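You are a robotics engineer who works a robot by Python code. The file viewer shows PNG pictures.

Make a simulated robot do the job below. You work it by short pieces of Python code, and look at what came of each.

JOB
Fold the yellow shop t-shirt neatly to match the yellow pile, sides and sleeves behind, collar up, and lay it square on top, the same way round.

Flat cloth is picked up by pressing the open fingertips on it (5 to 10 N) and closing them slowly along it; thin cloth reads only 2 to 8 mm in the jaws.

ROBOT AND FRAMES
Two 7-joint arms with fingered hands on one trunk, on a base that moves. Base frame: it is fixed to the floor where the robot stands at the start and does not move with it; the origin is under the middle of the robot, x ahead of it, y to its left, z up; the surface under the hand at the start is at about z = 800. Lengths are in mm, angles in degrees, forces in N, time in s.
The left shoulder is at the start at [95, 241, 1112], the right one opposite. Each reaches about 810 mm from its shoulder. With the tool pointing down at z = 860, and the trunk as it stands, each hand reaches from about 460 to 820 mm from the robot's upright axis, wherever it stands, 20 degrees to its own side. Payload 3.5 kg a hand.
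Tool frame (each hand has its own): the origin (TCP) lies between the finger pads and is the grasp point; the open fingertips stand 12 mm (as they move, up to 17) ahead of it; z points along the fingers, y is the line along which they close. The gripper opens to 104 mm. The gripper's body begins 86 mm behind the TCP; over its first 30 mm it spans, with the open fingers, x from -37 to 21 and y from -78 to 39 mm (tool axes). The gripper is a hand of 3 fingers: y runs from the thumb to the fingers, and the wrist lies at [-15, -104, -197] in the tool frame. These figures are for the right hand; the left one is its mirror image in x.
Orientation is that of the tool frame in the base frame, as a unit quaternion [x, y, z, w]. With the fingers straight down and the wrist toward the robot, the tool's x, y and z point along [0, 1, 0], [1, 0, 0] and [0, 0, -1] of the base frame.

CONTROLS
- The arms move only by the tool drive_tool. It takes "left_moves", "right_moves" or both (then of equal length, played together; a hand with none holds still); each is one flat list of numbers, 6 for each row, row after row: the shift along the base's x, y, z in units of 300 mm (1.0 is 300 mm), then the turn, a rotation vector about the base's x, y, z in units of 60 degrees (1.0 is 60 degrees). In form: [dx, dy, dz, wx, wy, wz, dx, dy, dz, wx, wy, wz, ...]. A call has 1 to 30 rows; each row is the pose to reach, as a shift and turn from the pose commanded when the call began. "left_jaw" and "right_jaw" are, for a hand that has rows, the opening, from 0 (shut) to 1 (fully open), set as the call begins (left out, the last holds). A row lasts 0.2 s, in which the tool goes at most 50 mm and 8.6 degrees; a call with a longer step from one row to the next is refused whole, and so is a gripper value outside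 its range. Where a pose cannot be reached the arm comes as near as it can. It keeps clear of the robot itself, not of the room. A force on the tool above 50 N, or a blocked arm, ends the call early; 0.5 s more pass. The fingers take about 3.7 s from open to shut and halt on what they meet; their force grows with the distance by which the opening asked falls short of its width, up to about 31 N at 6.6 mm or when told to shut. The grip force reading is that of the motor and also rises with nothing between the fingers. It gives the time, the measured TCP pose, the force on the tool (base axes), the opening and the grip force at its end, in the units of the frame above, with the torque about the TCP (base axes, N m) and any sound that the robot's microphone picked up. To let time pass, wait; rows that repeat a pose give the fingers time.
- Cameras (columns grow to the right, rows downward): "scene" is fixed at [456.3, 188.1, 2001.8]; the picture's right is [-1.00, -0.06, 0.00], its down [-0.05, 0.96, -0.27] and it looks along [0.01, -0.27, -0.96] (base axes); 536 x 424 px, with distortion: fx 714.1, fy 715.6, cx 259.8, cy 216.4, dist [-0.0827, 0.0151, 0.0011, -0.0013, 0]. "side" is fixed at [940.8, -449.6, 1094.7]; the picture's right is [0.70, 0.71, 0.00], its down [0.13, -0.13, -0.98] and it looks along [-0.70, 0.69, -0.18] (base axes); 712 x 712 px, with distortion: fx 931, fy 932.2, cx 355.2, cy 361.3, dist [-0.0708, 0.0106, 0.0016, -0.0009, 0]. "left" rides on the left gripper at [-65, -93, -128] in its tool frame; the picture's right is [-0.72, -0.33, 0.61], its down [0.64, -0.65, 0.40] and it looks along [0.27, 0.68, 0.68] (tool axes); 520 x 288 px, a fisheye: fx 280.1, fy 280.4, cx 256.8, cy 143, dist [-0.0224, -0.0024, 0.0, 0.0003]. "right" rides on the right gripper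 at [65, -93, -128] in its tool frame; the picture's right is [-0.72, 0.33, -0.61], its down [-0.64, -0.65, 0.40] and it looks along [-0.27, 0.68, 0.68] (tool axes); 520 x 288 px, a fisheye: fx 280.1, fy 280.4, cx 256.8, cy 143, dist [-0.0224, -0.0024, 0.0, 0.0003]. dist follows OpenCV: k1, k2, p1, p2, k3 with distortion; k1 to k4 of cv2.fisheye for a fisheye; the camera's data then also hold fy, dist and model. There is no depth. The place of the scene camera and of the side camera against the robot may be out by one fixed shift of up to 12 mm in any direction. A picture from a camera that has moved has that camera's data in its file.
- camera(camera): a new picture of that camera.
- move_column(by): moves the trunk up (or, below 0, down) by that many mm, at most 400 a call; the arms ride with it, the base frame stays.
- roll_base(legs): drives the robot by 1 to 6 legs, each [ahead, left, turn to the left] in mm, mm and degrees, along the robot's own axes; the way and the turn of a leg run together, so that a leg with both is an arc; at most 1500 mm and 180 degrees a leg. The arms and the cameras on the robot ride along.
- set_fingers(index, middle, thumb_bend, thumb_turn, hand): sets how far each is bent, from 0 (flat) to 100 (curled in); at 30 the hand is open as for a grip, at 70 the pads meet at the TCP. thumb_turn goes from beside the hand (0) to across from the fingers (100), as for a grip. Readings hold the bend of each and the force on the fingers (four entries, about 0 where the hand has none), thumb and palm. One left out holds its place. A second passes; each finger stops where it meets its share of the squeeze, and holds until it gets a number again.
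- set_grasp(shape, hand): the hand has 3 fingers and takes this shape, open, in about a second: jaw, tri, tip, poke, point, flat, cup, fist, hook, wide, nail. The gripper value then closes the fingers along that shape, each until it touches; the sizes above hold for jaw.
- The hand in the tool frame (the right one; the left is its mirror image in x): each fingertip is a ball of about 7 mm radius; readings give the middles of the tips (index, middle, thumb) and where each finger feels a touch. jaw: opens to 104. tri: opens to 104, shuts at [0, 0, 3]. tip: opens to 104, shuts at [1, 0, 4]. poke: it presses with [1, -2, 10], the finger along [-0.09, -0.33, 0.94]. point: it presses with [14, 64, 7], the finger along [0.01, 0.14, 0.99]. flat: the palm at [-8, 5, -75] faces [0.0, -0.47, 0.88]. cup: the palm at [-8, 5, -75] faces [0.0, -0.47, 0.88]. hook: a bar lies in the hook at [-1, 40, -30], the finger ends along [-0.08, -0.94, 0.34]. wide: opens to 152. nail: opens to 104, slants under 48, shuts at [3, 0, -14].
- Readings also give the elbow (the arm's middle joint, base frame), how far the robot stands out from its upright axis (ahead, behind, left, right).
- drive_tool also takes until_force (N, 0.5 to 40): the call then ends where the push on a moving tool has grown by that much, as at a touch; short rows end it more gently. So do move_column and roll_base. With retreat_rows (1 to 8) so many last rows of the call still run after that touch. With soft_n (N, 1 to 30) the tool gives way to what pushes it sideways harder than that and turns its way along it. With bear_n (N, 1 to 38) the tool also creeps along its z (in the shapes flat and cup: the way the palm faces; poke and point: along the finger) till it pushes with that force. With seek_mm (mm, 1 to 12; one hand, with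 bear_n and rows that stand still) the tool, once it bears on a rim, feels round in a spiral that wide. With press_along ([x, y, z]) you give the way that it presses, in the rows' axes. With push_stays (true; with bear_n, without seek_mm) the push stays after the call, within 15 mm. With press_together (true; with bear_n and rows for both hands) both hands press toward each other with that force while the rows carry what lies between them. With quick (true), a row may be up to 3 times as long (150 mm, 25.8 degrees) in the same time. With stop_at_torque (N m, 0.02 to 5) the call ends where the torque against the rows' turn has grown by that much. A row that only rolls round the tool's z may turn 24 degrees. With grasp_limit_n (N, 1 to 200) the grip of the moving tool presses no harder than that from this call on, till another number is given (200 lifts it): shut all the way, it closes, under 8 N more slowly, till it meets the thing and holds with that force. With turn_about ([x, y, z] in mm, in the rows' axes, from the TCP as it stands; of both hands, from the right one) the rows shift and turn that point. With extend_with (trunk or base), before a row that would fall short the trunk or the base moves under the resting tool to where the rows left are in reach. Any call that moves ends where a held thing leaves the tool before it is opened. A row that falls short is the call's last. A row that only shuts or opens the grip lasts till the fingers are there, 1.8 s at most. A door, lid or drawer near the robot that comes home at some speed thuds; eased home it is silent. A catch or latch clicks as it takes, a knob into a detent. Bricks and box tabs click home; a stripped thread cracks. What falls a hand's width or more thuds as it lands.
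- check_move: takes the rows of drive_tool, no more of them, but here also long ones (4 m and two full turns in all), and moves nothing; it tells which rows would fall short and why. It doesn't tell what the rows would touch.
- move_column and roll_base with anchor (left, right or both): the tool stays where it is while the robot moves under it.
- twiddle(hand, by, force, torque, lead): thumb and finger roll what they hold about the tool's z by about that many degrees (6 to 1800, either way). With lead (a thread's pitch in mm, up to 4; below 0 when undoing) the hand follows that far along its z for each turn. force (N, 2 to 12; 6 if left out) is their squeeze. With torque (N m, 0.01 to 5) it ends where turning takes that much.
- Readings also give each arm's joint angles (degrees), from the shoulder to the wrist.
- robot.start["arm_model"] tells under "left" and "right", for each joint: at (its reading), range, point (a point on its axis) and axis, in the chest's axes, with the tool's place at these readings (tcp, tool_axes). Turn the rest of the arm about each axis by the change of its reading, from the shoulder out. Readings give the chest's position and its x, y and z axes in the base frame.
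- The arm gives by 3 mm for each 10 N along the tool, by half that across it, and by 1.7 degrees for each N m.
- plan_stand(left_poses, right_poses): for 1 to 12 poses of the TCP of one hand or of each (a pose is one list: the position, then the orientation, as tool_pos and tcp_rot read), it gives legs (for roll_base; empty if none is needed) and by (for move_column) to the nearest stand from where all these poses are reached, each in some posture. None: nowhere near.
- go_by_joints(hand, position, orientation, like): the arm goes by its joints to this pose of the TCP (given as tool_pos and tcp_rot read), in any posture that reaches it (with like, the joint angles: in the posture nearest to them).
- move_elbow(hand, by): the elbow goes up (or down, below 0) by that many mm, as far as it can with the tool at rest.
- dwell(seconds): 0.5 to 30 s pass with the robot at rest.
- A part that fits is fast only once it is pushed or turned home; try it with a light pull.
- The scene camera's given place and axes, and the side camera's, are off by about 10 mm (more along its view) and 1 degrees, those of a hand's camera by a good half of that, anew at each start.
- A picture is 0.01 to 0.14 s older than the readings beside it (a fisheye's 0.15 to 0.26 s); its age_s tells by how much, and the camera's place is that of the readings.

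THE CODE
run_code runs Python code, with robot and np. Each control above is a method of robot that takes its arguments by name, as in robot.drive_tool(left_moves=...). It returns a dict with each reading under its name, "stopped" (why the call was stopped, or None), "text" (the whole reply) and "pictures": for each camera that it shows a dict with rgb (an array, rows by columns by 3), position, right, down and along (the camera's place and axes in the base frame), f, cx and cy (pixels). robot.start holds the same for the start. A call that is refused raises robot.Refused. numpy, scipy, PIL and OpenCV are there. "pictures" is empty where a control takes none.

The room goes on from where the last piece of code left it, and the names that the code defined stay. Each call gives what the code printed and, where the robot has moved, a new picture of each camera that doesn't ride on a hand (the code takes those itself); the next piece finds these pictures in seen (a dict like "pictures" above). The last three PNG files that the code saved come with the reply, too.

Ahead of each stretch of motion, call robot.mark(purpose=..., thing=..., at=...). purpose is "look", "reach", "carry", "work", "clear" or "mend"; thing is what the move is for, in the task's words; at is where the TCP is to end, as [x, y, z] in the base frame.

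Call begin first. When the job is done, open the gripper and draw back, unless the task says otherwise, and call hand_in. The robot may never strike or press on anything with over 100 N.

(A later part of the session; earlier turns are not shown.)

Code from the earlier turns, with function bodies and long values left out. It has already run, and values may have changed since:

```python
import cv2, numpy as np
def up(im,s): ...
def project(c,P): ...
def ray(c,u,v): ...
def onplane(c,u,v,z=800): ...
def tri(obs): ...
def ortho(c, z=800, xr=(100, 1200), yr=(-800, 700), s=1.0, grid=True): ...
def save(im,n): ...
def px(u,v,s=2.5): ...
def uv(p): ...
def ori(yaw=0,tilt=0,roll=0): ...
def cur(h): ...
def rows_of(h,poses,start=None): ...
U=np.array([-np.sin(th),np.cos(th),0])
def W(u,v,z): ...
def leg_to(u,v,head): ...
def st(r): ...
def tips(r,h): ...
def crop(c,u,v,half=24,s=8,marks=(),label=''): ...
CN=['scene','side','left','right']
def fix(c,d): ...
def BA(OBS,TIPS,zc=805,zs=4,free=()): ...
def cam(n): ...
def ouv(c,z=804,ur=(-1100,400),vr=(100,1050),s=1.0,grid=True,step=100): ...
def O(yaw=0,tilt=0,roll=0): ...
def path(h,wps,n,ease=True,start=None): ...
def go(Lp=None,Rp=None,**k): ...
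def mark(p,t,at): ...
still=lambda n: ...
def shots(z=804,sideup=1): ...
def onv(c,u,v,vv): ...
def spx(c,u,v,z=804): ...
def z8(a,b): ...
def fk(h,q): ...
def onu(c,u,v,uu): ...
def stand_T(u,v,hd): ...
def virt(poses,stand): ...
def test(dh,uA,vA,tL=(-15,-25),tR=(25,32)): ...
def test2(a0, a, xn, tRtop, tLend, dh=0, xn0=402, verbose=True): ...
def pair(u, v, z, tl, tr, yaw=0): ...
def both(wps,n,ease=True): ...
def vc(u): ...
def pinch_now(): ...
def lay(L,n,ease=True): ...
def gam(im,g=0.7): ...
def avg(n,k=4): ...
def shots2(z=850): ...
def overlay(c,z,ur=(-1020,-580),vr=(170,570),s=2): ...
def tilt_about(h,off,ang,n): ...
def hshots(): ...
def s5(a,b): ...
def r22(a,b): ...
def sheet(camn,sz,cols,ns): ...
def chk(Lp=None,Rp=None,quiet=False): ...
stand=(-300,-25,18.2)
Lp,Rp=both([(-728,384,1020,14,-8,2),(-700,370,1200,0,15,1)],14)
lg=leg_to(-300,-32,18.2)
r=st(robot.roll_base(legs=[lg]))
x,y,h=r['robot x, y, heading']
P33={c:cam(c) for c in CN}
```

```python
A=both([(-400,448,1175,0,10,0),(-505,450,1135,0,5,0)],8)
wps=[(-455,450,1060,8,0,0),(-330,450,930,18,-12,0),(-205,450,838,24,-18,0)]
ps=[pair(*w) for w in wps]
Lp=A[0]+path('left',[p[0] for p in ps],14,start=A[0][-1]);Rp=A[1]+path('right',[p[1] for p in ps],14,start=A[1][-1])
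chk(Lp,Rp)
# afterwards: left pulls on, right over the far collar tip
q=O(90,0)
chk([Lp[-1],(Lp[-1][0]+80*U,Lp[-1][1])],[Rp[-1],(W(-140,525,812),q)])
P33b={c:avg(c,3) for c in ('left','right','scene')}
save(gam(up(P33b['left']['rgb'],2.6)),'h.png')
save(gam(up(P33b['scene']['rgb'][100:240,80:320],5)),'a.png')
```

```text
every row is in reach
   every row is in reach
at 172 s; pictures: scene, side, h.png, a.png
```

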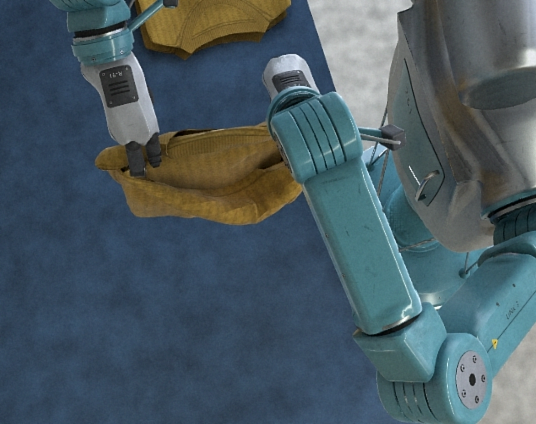

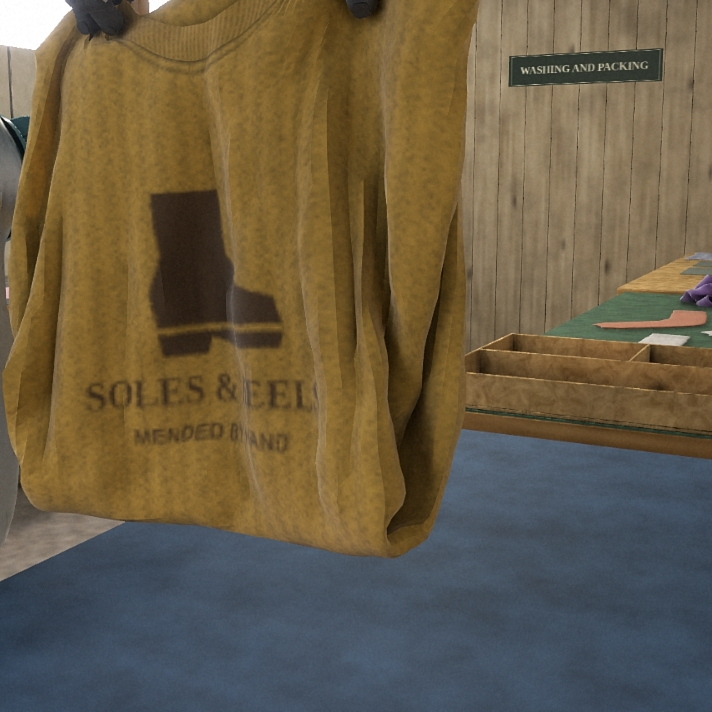

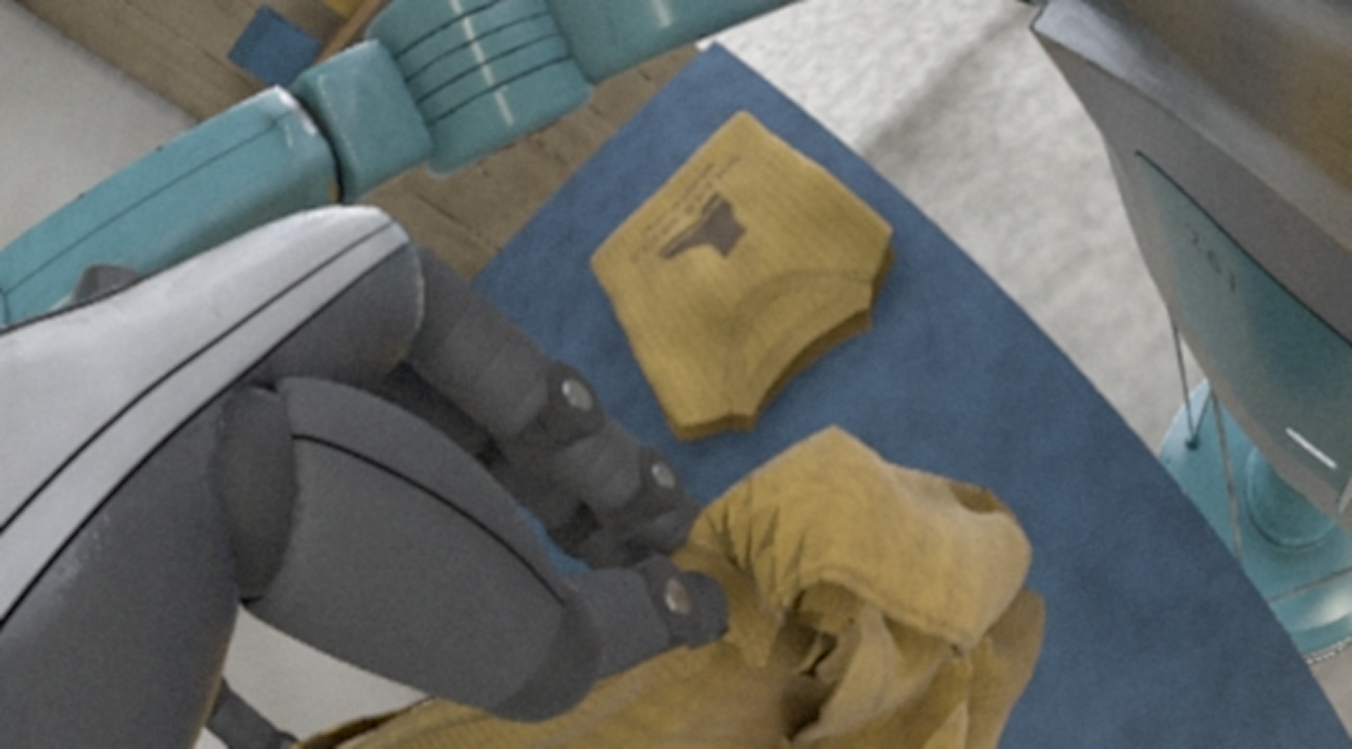

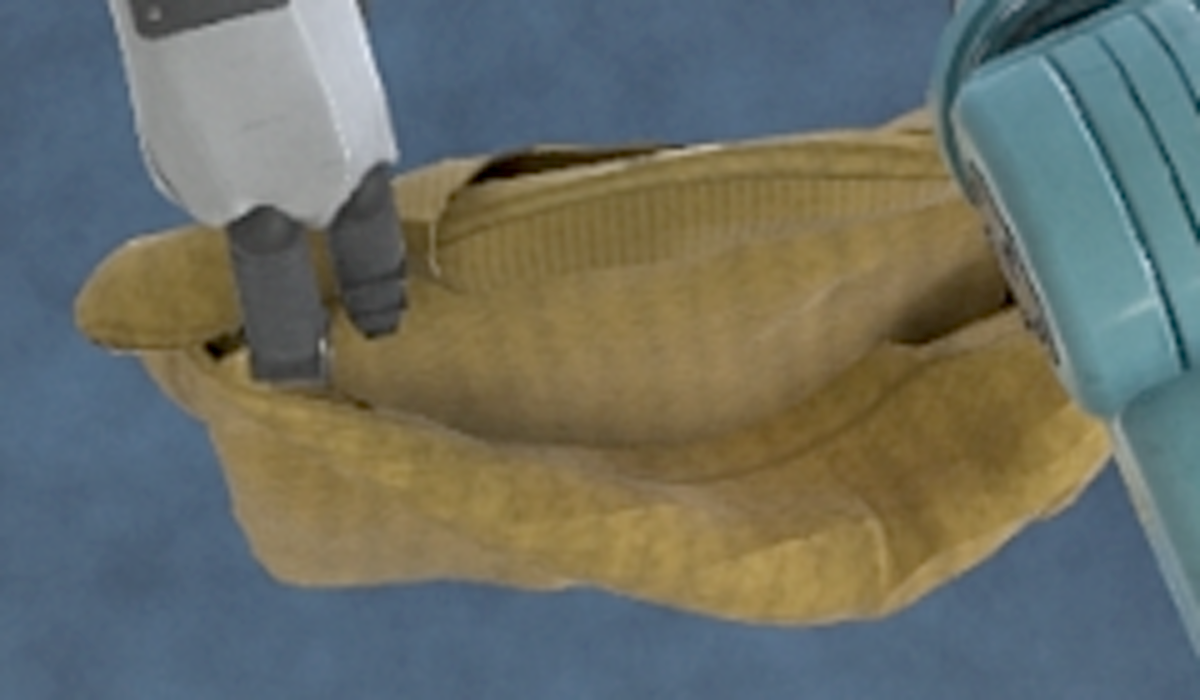

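```python
mark('mend','yellow t-shirt: let the hem go, keep the shoulder',cur('right')[0])
r=st(robot.set_fingers(index=76,middle=52,hand='right'))
print(r['right_bend'],r['right_fingertips'])
P34={c:cam(c) for c in CN}
save(gam(up(P34['scene']['rgb'],2.2)),'a.png');save(gam(up(P34['side']['rgb'],1.3)),'b.png')
save(gam(np.vstack([up(P34['left']['rgb'],2),up(P34['right']['rgb'],2)])),'h.png')
```

```text
t 173.4 stopped None
  left uvz [-288.   356.1 1203.8] F(uvz) [-0.2  1.4 -0.8] w 0.0 g 30.8 ff [0.0, 0.1, 0.0, 0.0, 0.0, 0.0]
  right uvz [-274.   532.4 1204.9] F(uvz) [ 0.7 -1.6 -1. ] w 6.6 g 0.2 ff [0.1, 0.0, 0.0, 0.0, 0.1, 0.0]
[54.0, 56.0, 75.0, 100.0] [[8.0, 20.4, 7.5], [-11.0, 24.9, 4.8], [0.7, 1.9, -1.7]]
at 174 s; pictures: scene, side, a.png, b.png, h.png
```

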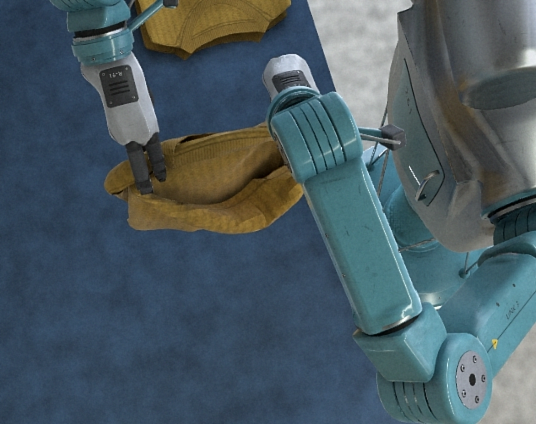

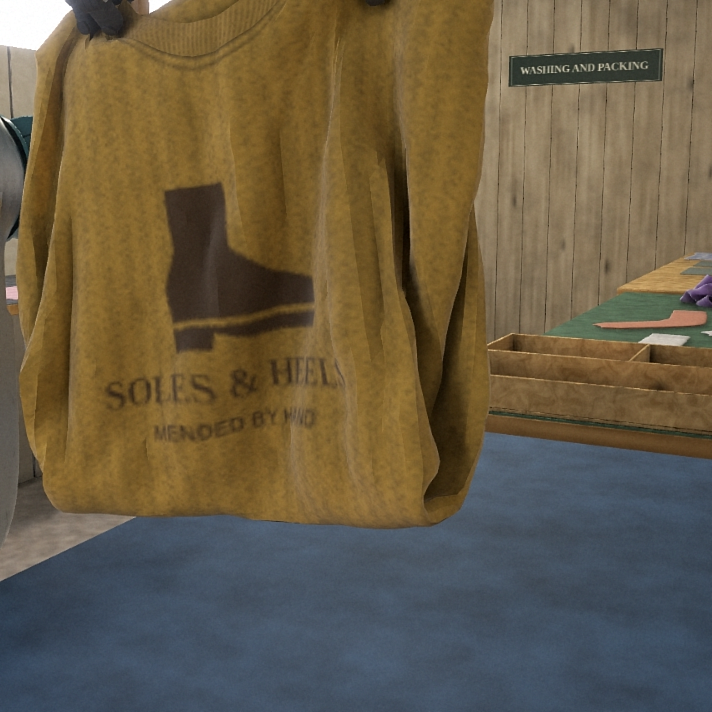

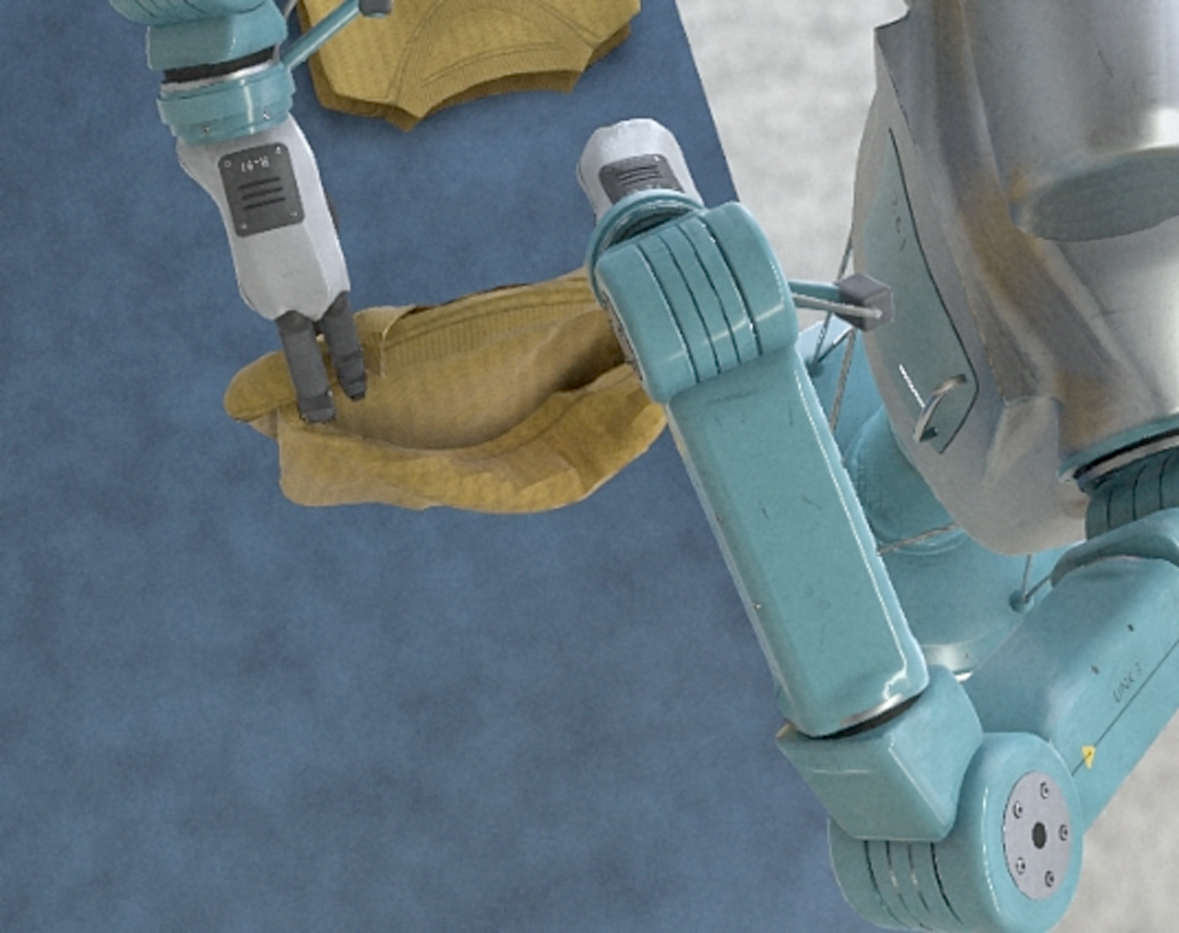

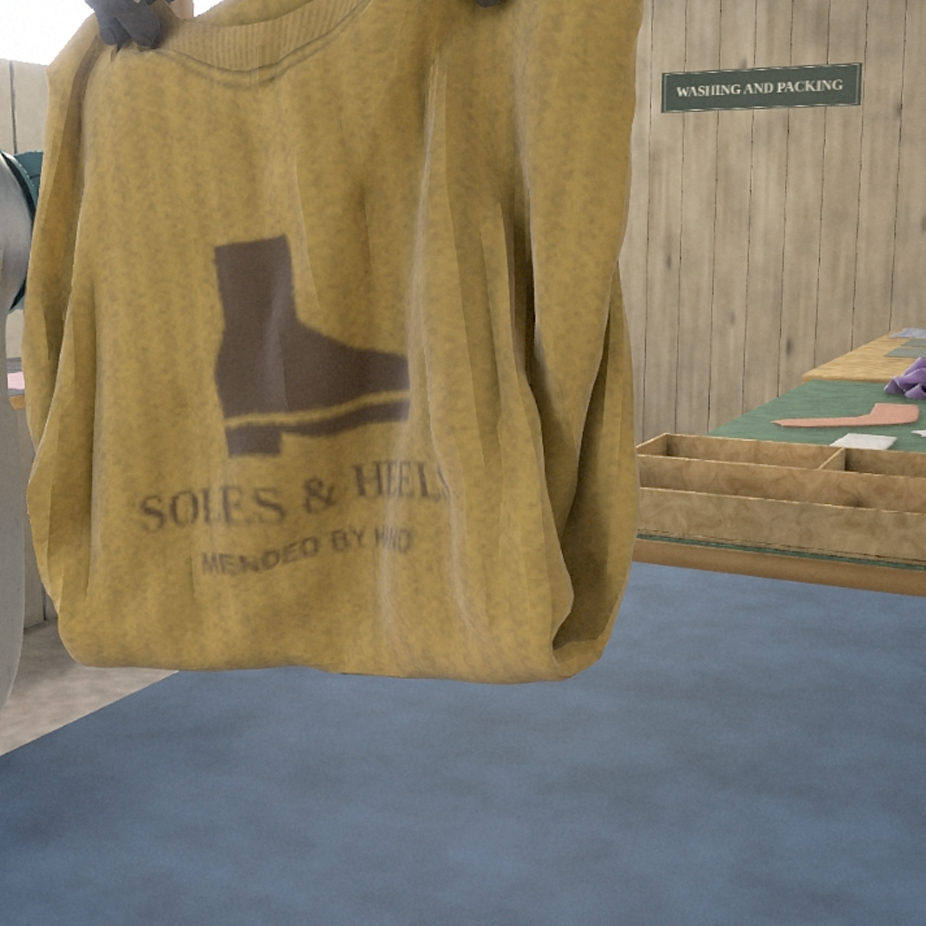

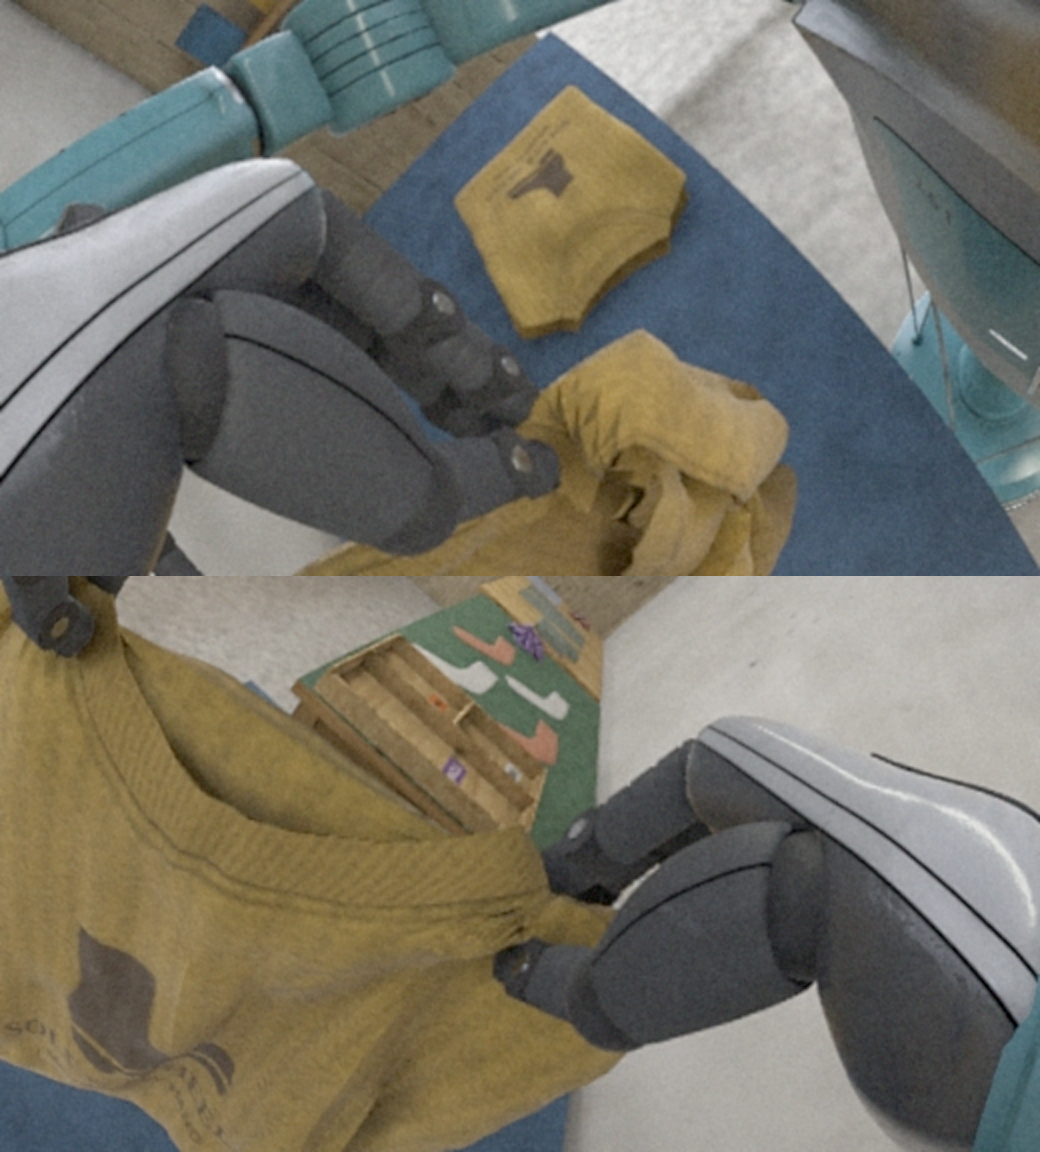

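```python
r=robot.camera(camera='scene');print(r['text'])
P35={c:avg(c,3) for c in CN}
save(gam(up(P35['scene']['rgb'][100:250,80:320],5)),'a.png');save(gam(up(P35['side']['rgb'],1.)),'b.png')
save(gam(up(P35['right']['rgb'],2.6)),'h.png')
```

```text
taken
at 177 s; pictures: a.png, b.png, h.png
```

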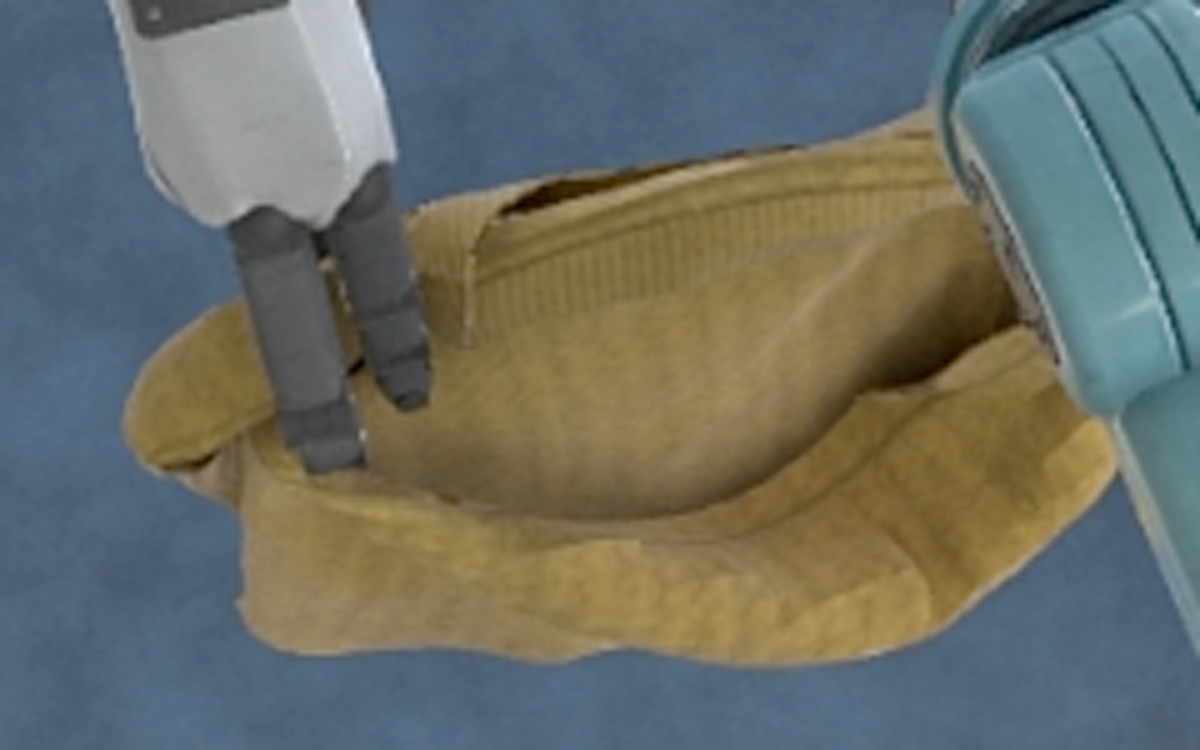

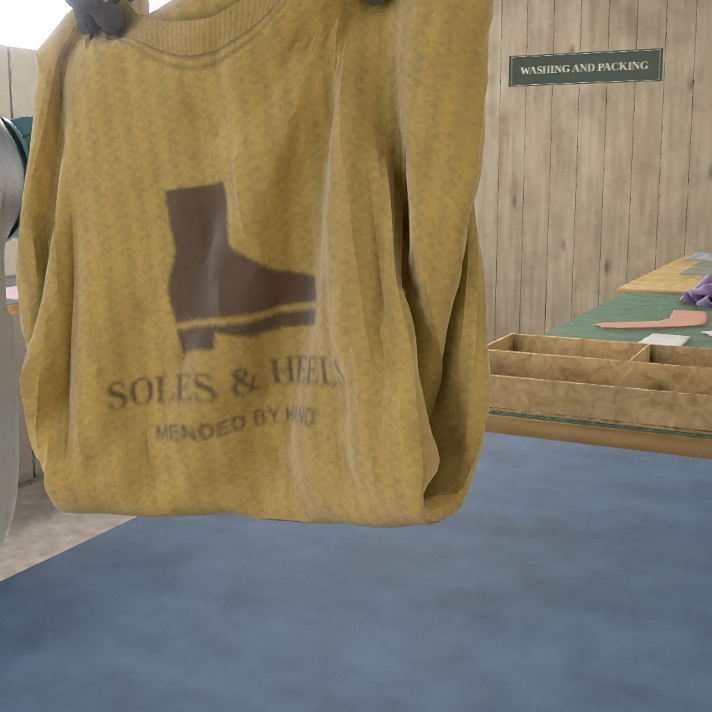

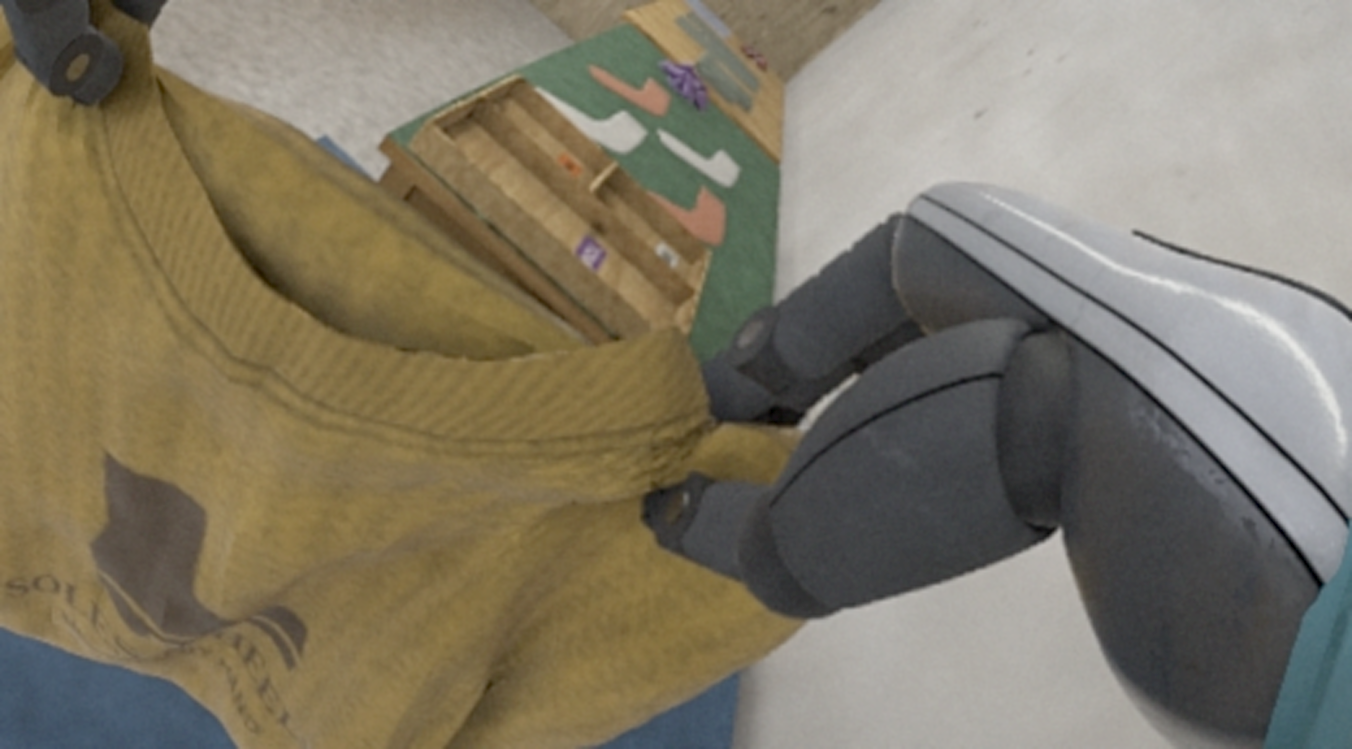

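```python
r=st(robot.set_fingers(index=60,middle=32,thumb_bend=75,hand='right'))
print(r['right_bend'],r['right_fingertips'])
P36={c:cam(c) for c in CN}
save(gam(up(P36['scene']['rgb'][60:300,60:360],4)),'a.png')
save(gam(up(P36['right']['rgb'],2.2)),'h.png')
```

```text
t 178.3 stopped None
  left uvz [-288.   355.8 1203.6] F(uvz) [ 0.3  0.2 -1. ] w 0.0 g 31.7 ff [0.1, 0.0, 0.1, 0.1, 0.1, 0.0]
  right uvz [-274.   532.5 1205. ] F(uvz) [ 0.6 -0.8 -0.4] w 12.7 g 0.1 ff [0.0, 0.0, 0.0, 0.0, 0.0, 0.1]
[49.0, 32.0, 74.0, 100.0] [[6.3, 25.6, 8.3], [-11.5, 56.6, 4.5], [1.7, 0.9, -0.4]]
at 179 s; pictures: scene, side, a.png, h.png
```

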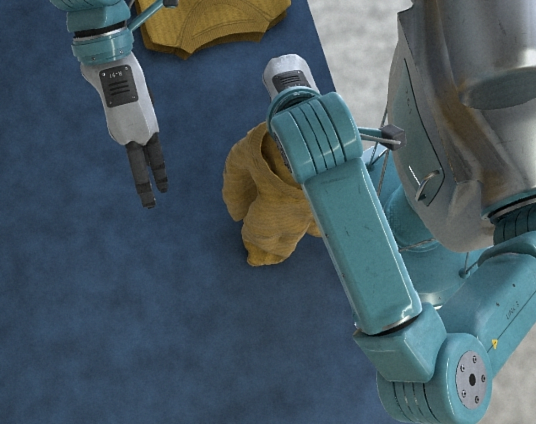

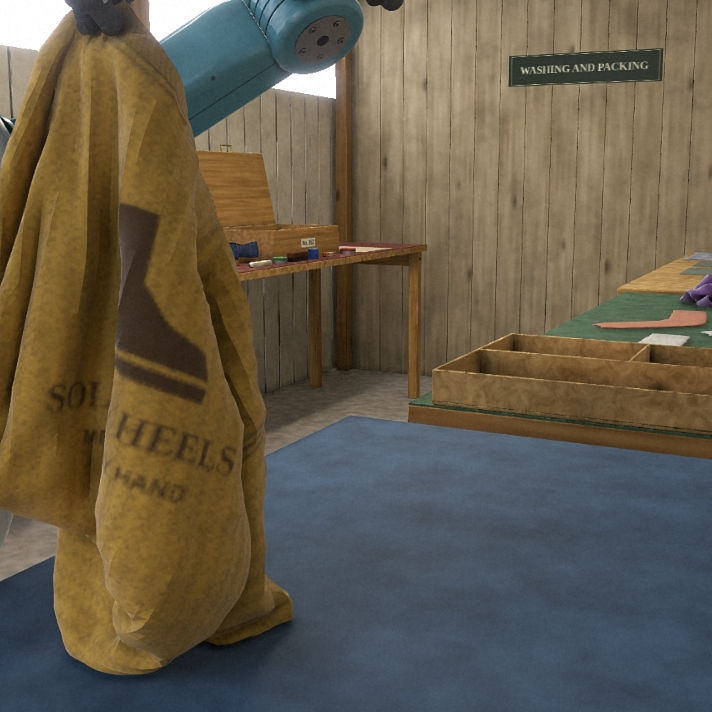

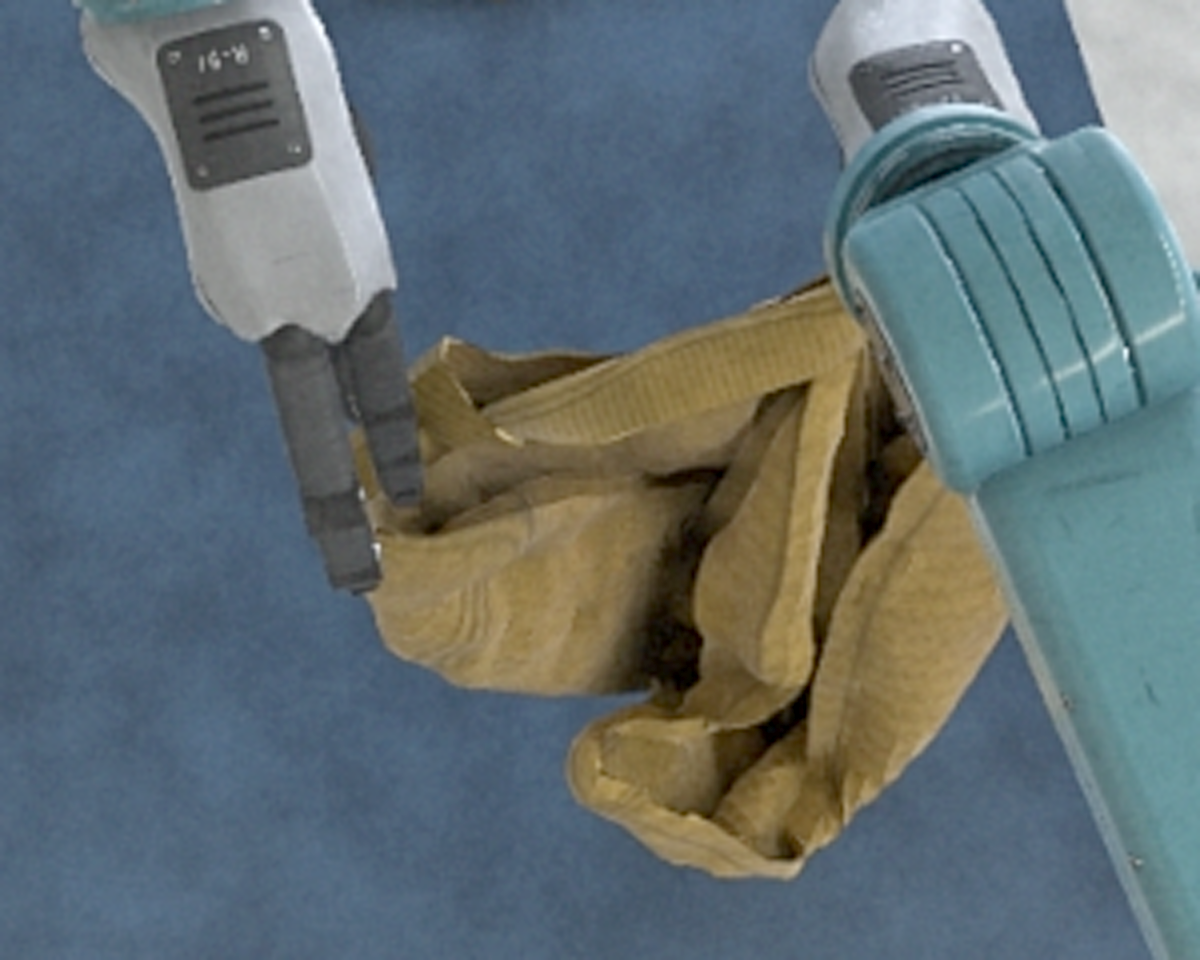

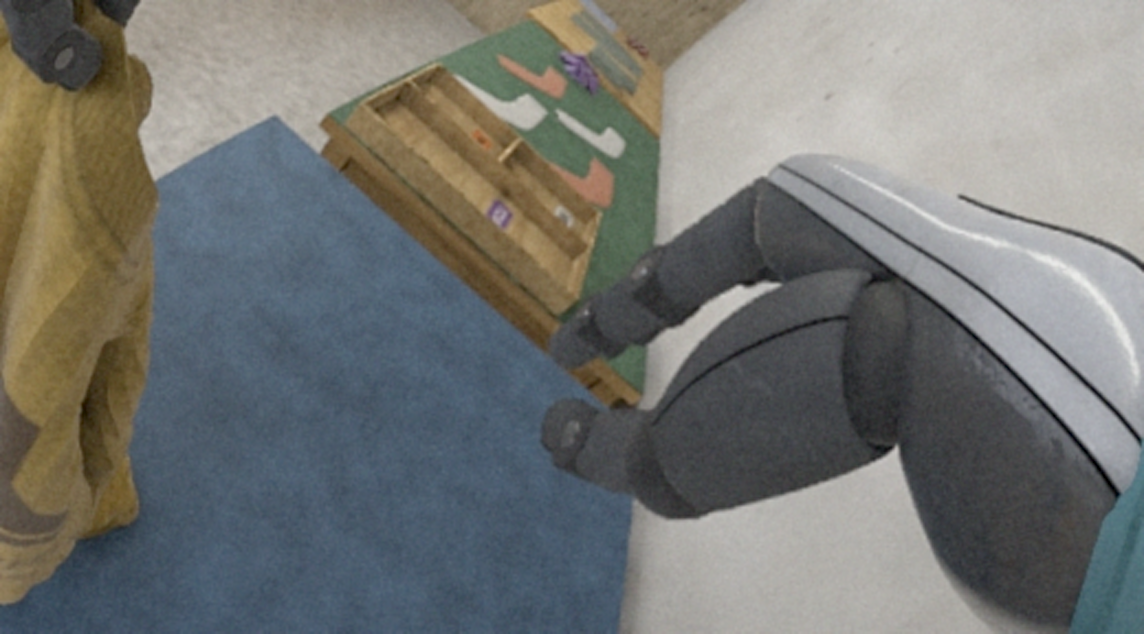

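```python
import time;time.sleep(1.0)
P37={c:avg(c,3) for c in CN}
save(gam(up(P37['scene']['rgb'][80:300,180:380],4.5)),'a.png')
save(gam(np.vstack([up(P37['left']['rgb'],2.4),up(P37['right']['rgb'],2.4)])),'h.png')
save(gam(up(P37['side']['rgb'][:,:400],1.6)),'b.png')
```

```text
at 181 s; pictures: a.png, h.png, b.png
```

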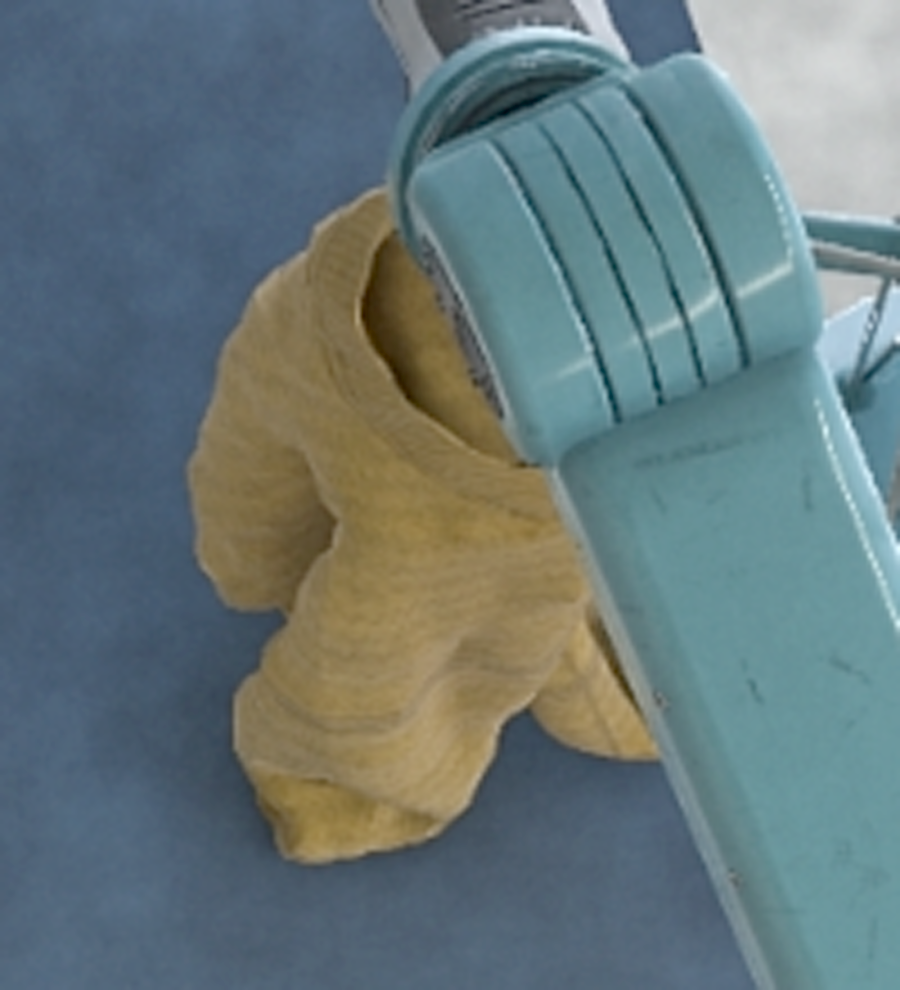

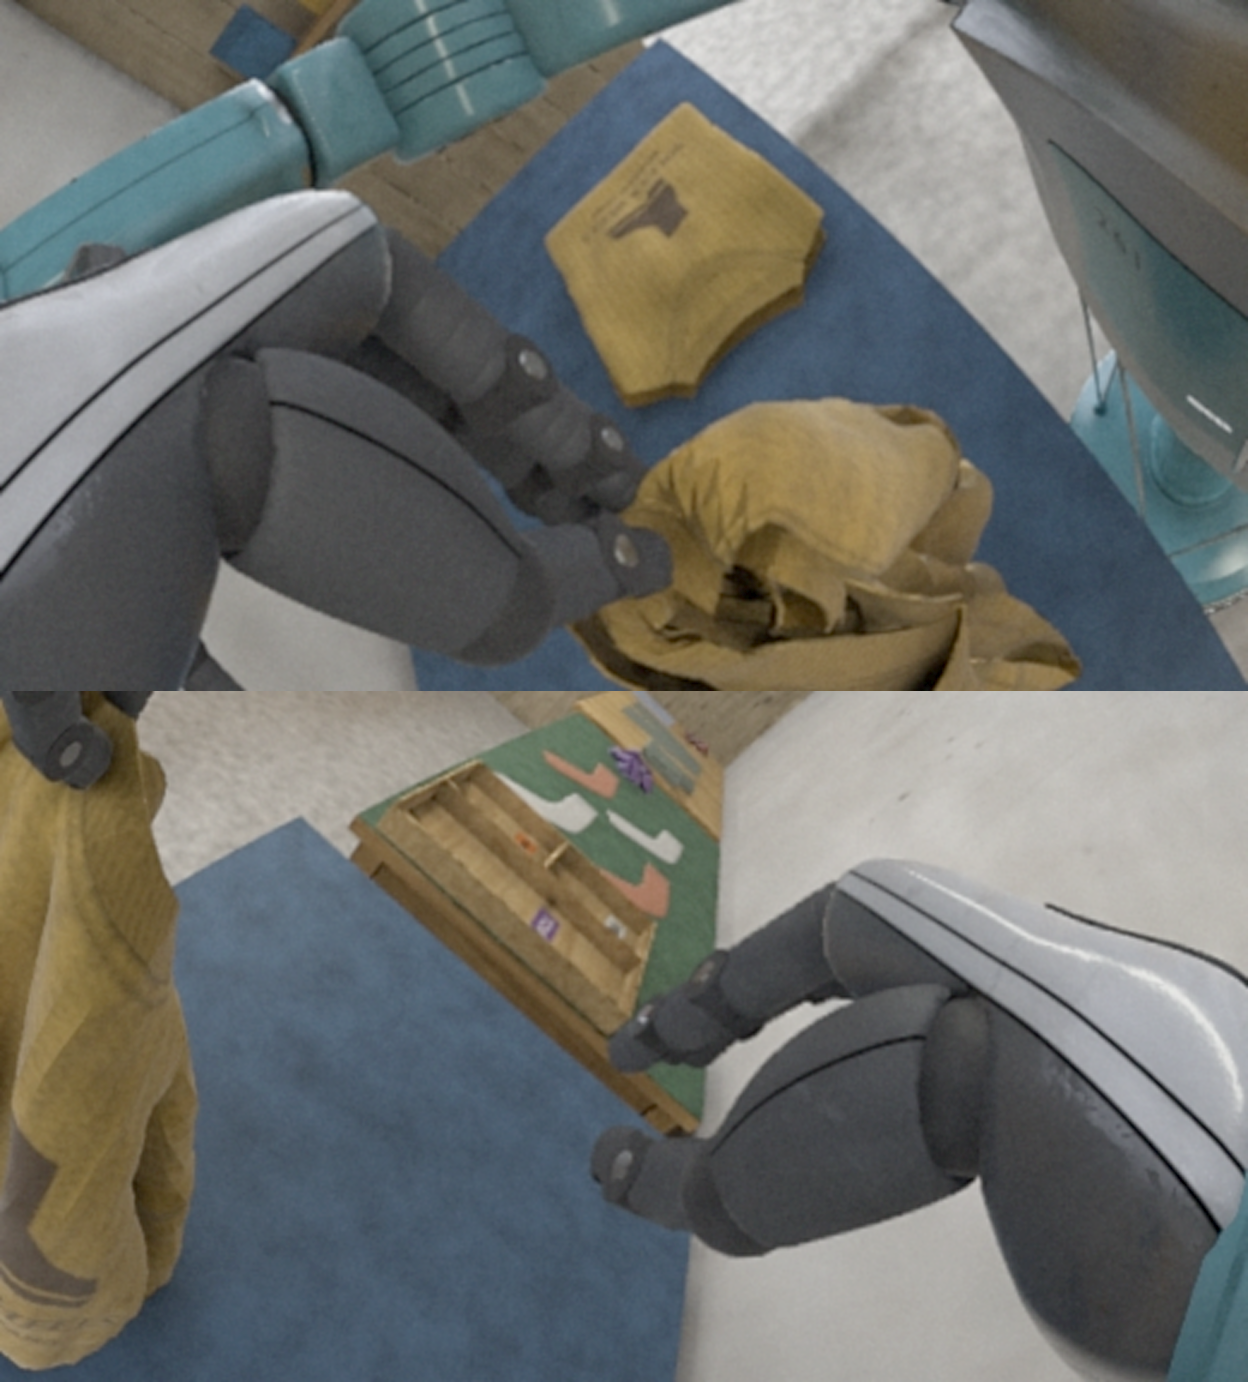

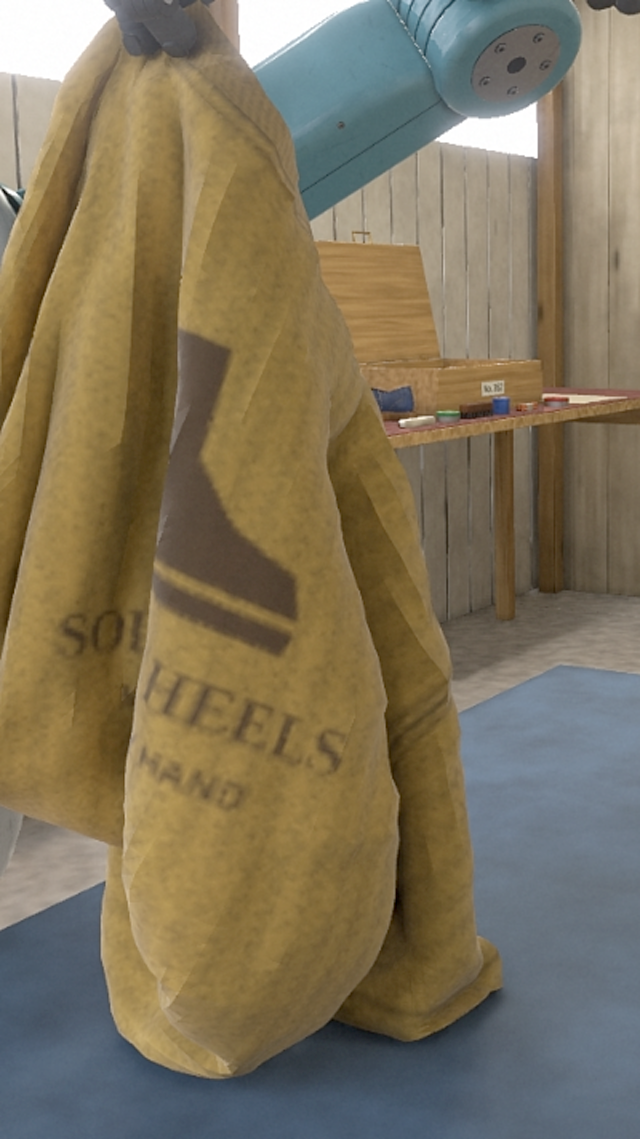

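```python
for roll in (30,-30):
    q=O(0,0,roll);print(roll,'z',uv(q.apply([0,0,1])*100),'y',uv(q.apply([0,1,0])*100))
c=P37['left']
for z in (860,880,900):
    print(z,uv(onplane(c,925/2.4,408/2.4,z)), 'axis',uv(cur('left')[0]))
print(uv(onplane(P37['side'],0,505,885)),uv(onplane(P37['side'],75,528,870)))
```

```text
30 z [ 50.    0.  -86.6] y [  0. 100.   0.]
-30 z [-50.   -0.  -86.6] y [  0. 100.  -0.]
860 [-417.5  283.5  860. ] axis [-288.   355.8 1203.6]
880 [-408.4  283.7  880. ] axis [-288.   355.8 1203.6]
900 [-399.3  284.   900. ] axis [-288.   355.8 1203.6]
[-294.   254.2  885. ] [-274.1  304.3  870. ]
at 181 s; pictures: none, as the robot has not moved
```

```python
n=18
Lp=path('left',[(W(-270,390,1290),O(-72,4,0)),(W(-215,490,1330),O(-35,12,-10)),(W(-170,555,1335),O(0,18,-22))],n)
Rp=path('right',[(W(-400,560,1170),O(55,8,15)),(W(-470,555,1090),O(0,0,45))],13);Rp+= [Rp[-1]]*(n-13)
ok=chk(Lp,Rp)
chk([Lp[-1]],[Rp[-1],(W(-300,555,1030),O(0,0,50))])
if ok:
    mark('mend','yellow t-shirt: turn it to reach the corner of the half fold',Lp[-1][0])
    r=go(Lp,Rp,right_jaw=1.0,grasp_limit_n=200)
    time.sleep(1.0)
    P38={c:avg(c,2) for c in CN}
    save(gam(up(P38['scene']['rgb'],2)),'a.png')
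    save(gam(np.vstack([up(P38['left']['rgb'],2),up(P38['right']['rgb'],2)])),'h.png')
    save(gam(up(P38['side']['rgb'],1.4)),'b.png')
```

```text
every row is in reach
Traceback (most recent call last):
  File "code75", line 5, in <module>
    chk([Lp[-1]],[Rp[-1],(W(-300,555,1030),O(0,0,50))])
    ~~~^^^^^^^^^^^^^^^^^^^^^^^^^^^^^^^^^^^^^^^^^^^^^^^^
  File "code66", line 5, in chk
    r=robot.check_move(**a)
Refused: give rows for one hand, or as many for the one as for the other
at 181 s; pictures: scene, side
```

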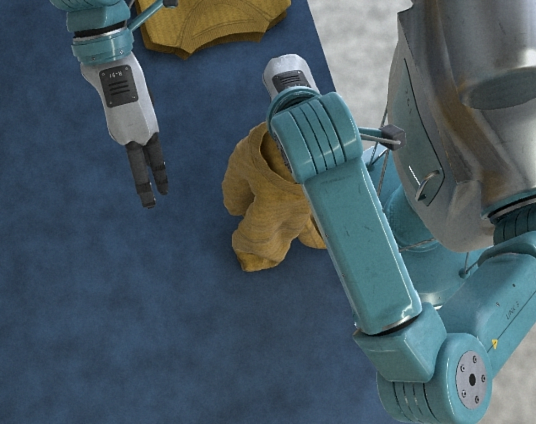

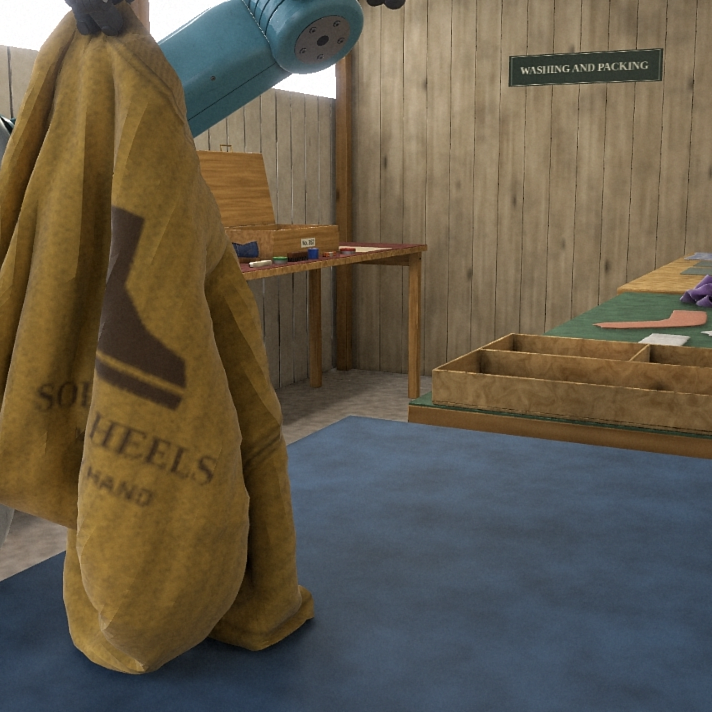

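```python
chk([Lp[-1]]*2,[Rp[-1],(W(-300,555,1030),O(0,0,50))])
mark('mend','yellow t-shirt: turn it to reach the corner of the half fold',Lp[-1][0])
r=go(Lp,Rp,right_jaw=1.0,grasp_limit_n=200)
time.sleep(1.0)
P38={c:avg(c,2) for c in CN}
save(gam(up(P38['scene']['rgb'],2)),'a.png')
save(gam(np.vstack([up(P38['left']['rgb'],2),up(P38['right']['rgb'],2)])),'h.png')
save(gam(up(P38['side']['rgb'],1.4)),'b.png')
```

```text
every row is in reach
Traceback (most recent call last):
  File "code76", line 3, in <module>
    r=go(Lp,Rp,right_jaw=1.0,grasp_limit_n=200)
  File "code8", line 20, in go
    return st(robot.drive_tool(**a))
              ~~~~~~~~~~~~~~~~^^^^^
Refused: row 5 steps farther than a row can; nothing moved
at 181 s; pictures: scene, side
```

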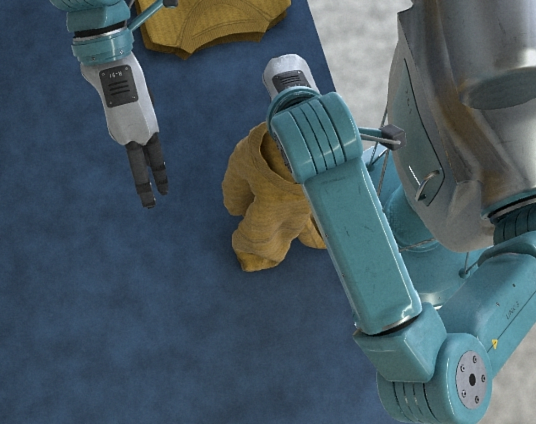

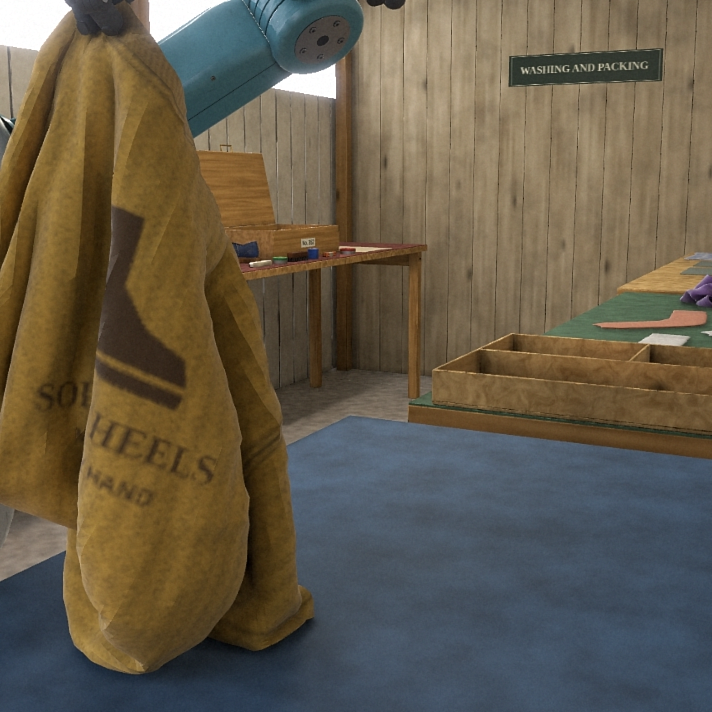

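```python
def steps(h,ps):
    a=[cur(h)]+list(ps)
    return round(max(np.linalg.norm(a[i+1][0]-a[i][0]) for i in range(len(ps))),1),round(max(np.degrees((a[i+1][1]*a[i][1].inv()).magnitude()) for i in range(len(ps))),1)
n=20
Lp=path('left',[(W(-270,390,1290),O(-72,4,0)),(W(-215,490,1330),O(-35,12,-10)),(W(-170,555,1335),O(0,18,-22))],n)
Rp=path('right',[(W(-410,560,1170),O(55,8,15)),(W(-470,555,1090),O(0,0,45))],17);Rp+= [Rp[-1]]*(n-17)
print(steps('left',Lp),steps('right',Rp))
assert chk(Lp,Rp)
mark('mend','yellow t-shirt: turn it to reach the corner of the half fold',Lp[-1][0])
r=go(Lp,Rp,right_jaw=1.0,grasp_limit_n=200)
time.sleep(1.0)
P38={c:avg(c,2) for c in CN}
save(gam(up(P38['scene']['rgb'],2)),'a.png')
save(gam(np.vstack([up(P38['left']['rgb'],2),up(P38['right']['rgb'],2)])),'h.png')
save(gam(up(P38['side']['rgb'],1.4)),'b.png')
```

```text
(np.float64(22.4), np.float64(6.1)) (np.float64(24.0), np.float64(7.1))
   every row is in reach
t 185.9 stopped None
  left uvz [-169.4  555.  1335.5] F(uvz) [ 0.7  0.8 -1.3] w 0.0 g 31.1 ff [0.0, 0.0, 0.0, 0.0, 0.0, 0.1]
  right uvz [-469.9  554.8 1090.7] F(uvz) [2.2 0.6 0.7] w 103.0 g 0.1 ff [0.0, 0.0, 0.0, 0.1, 0.1, 0.1]
at 187 s; pictures: scene, side, a.png, h.png, b.png
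```

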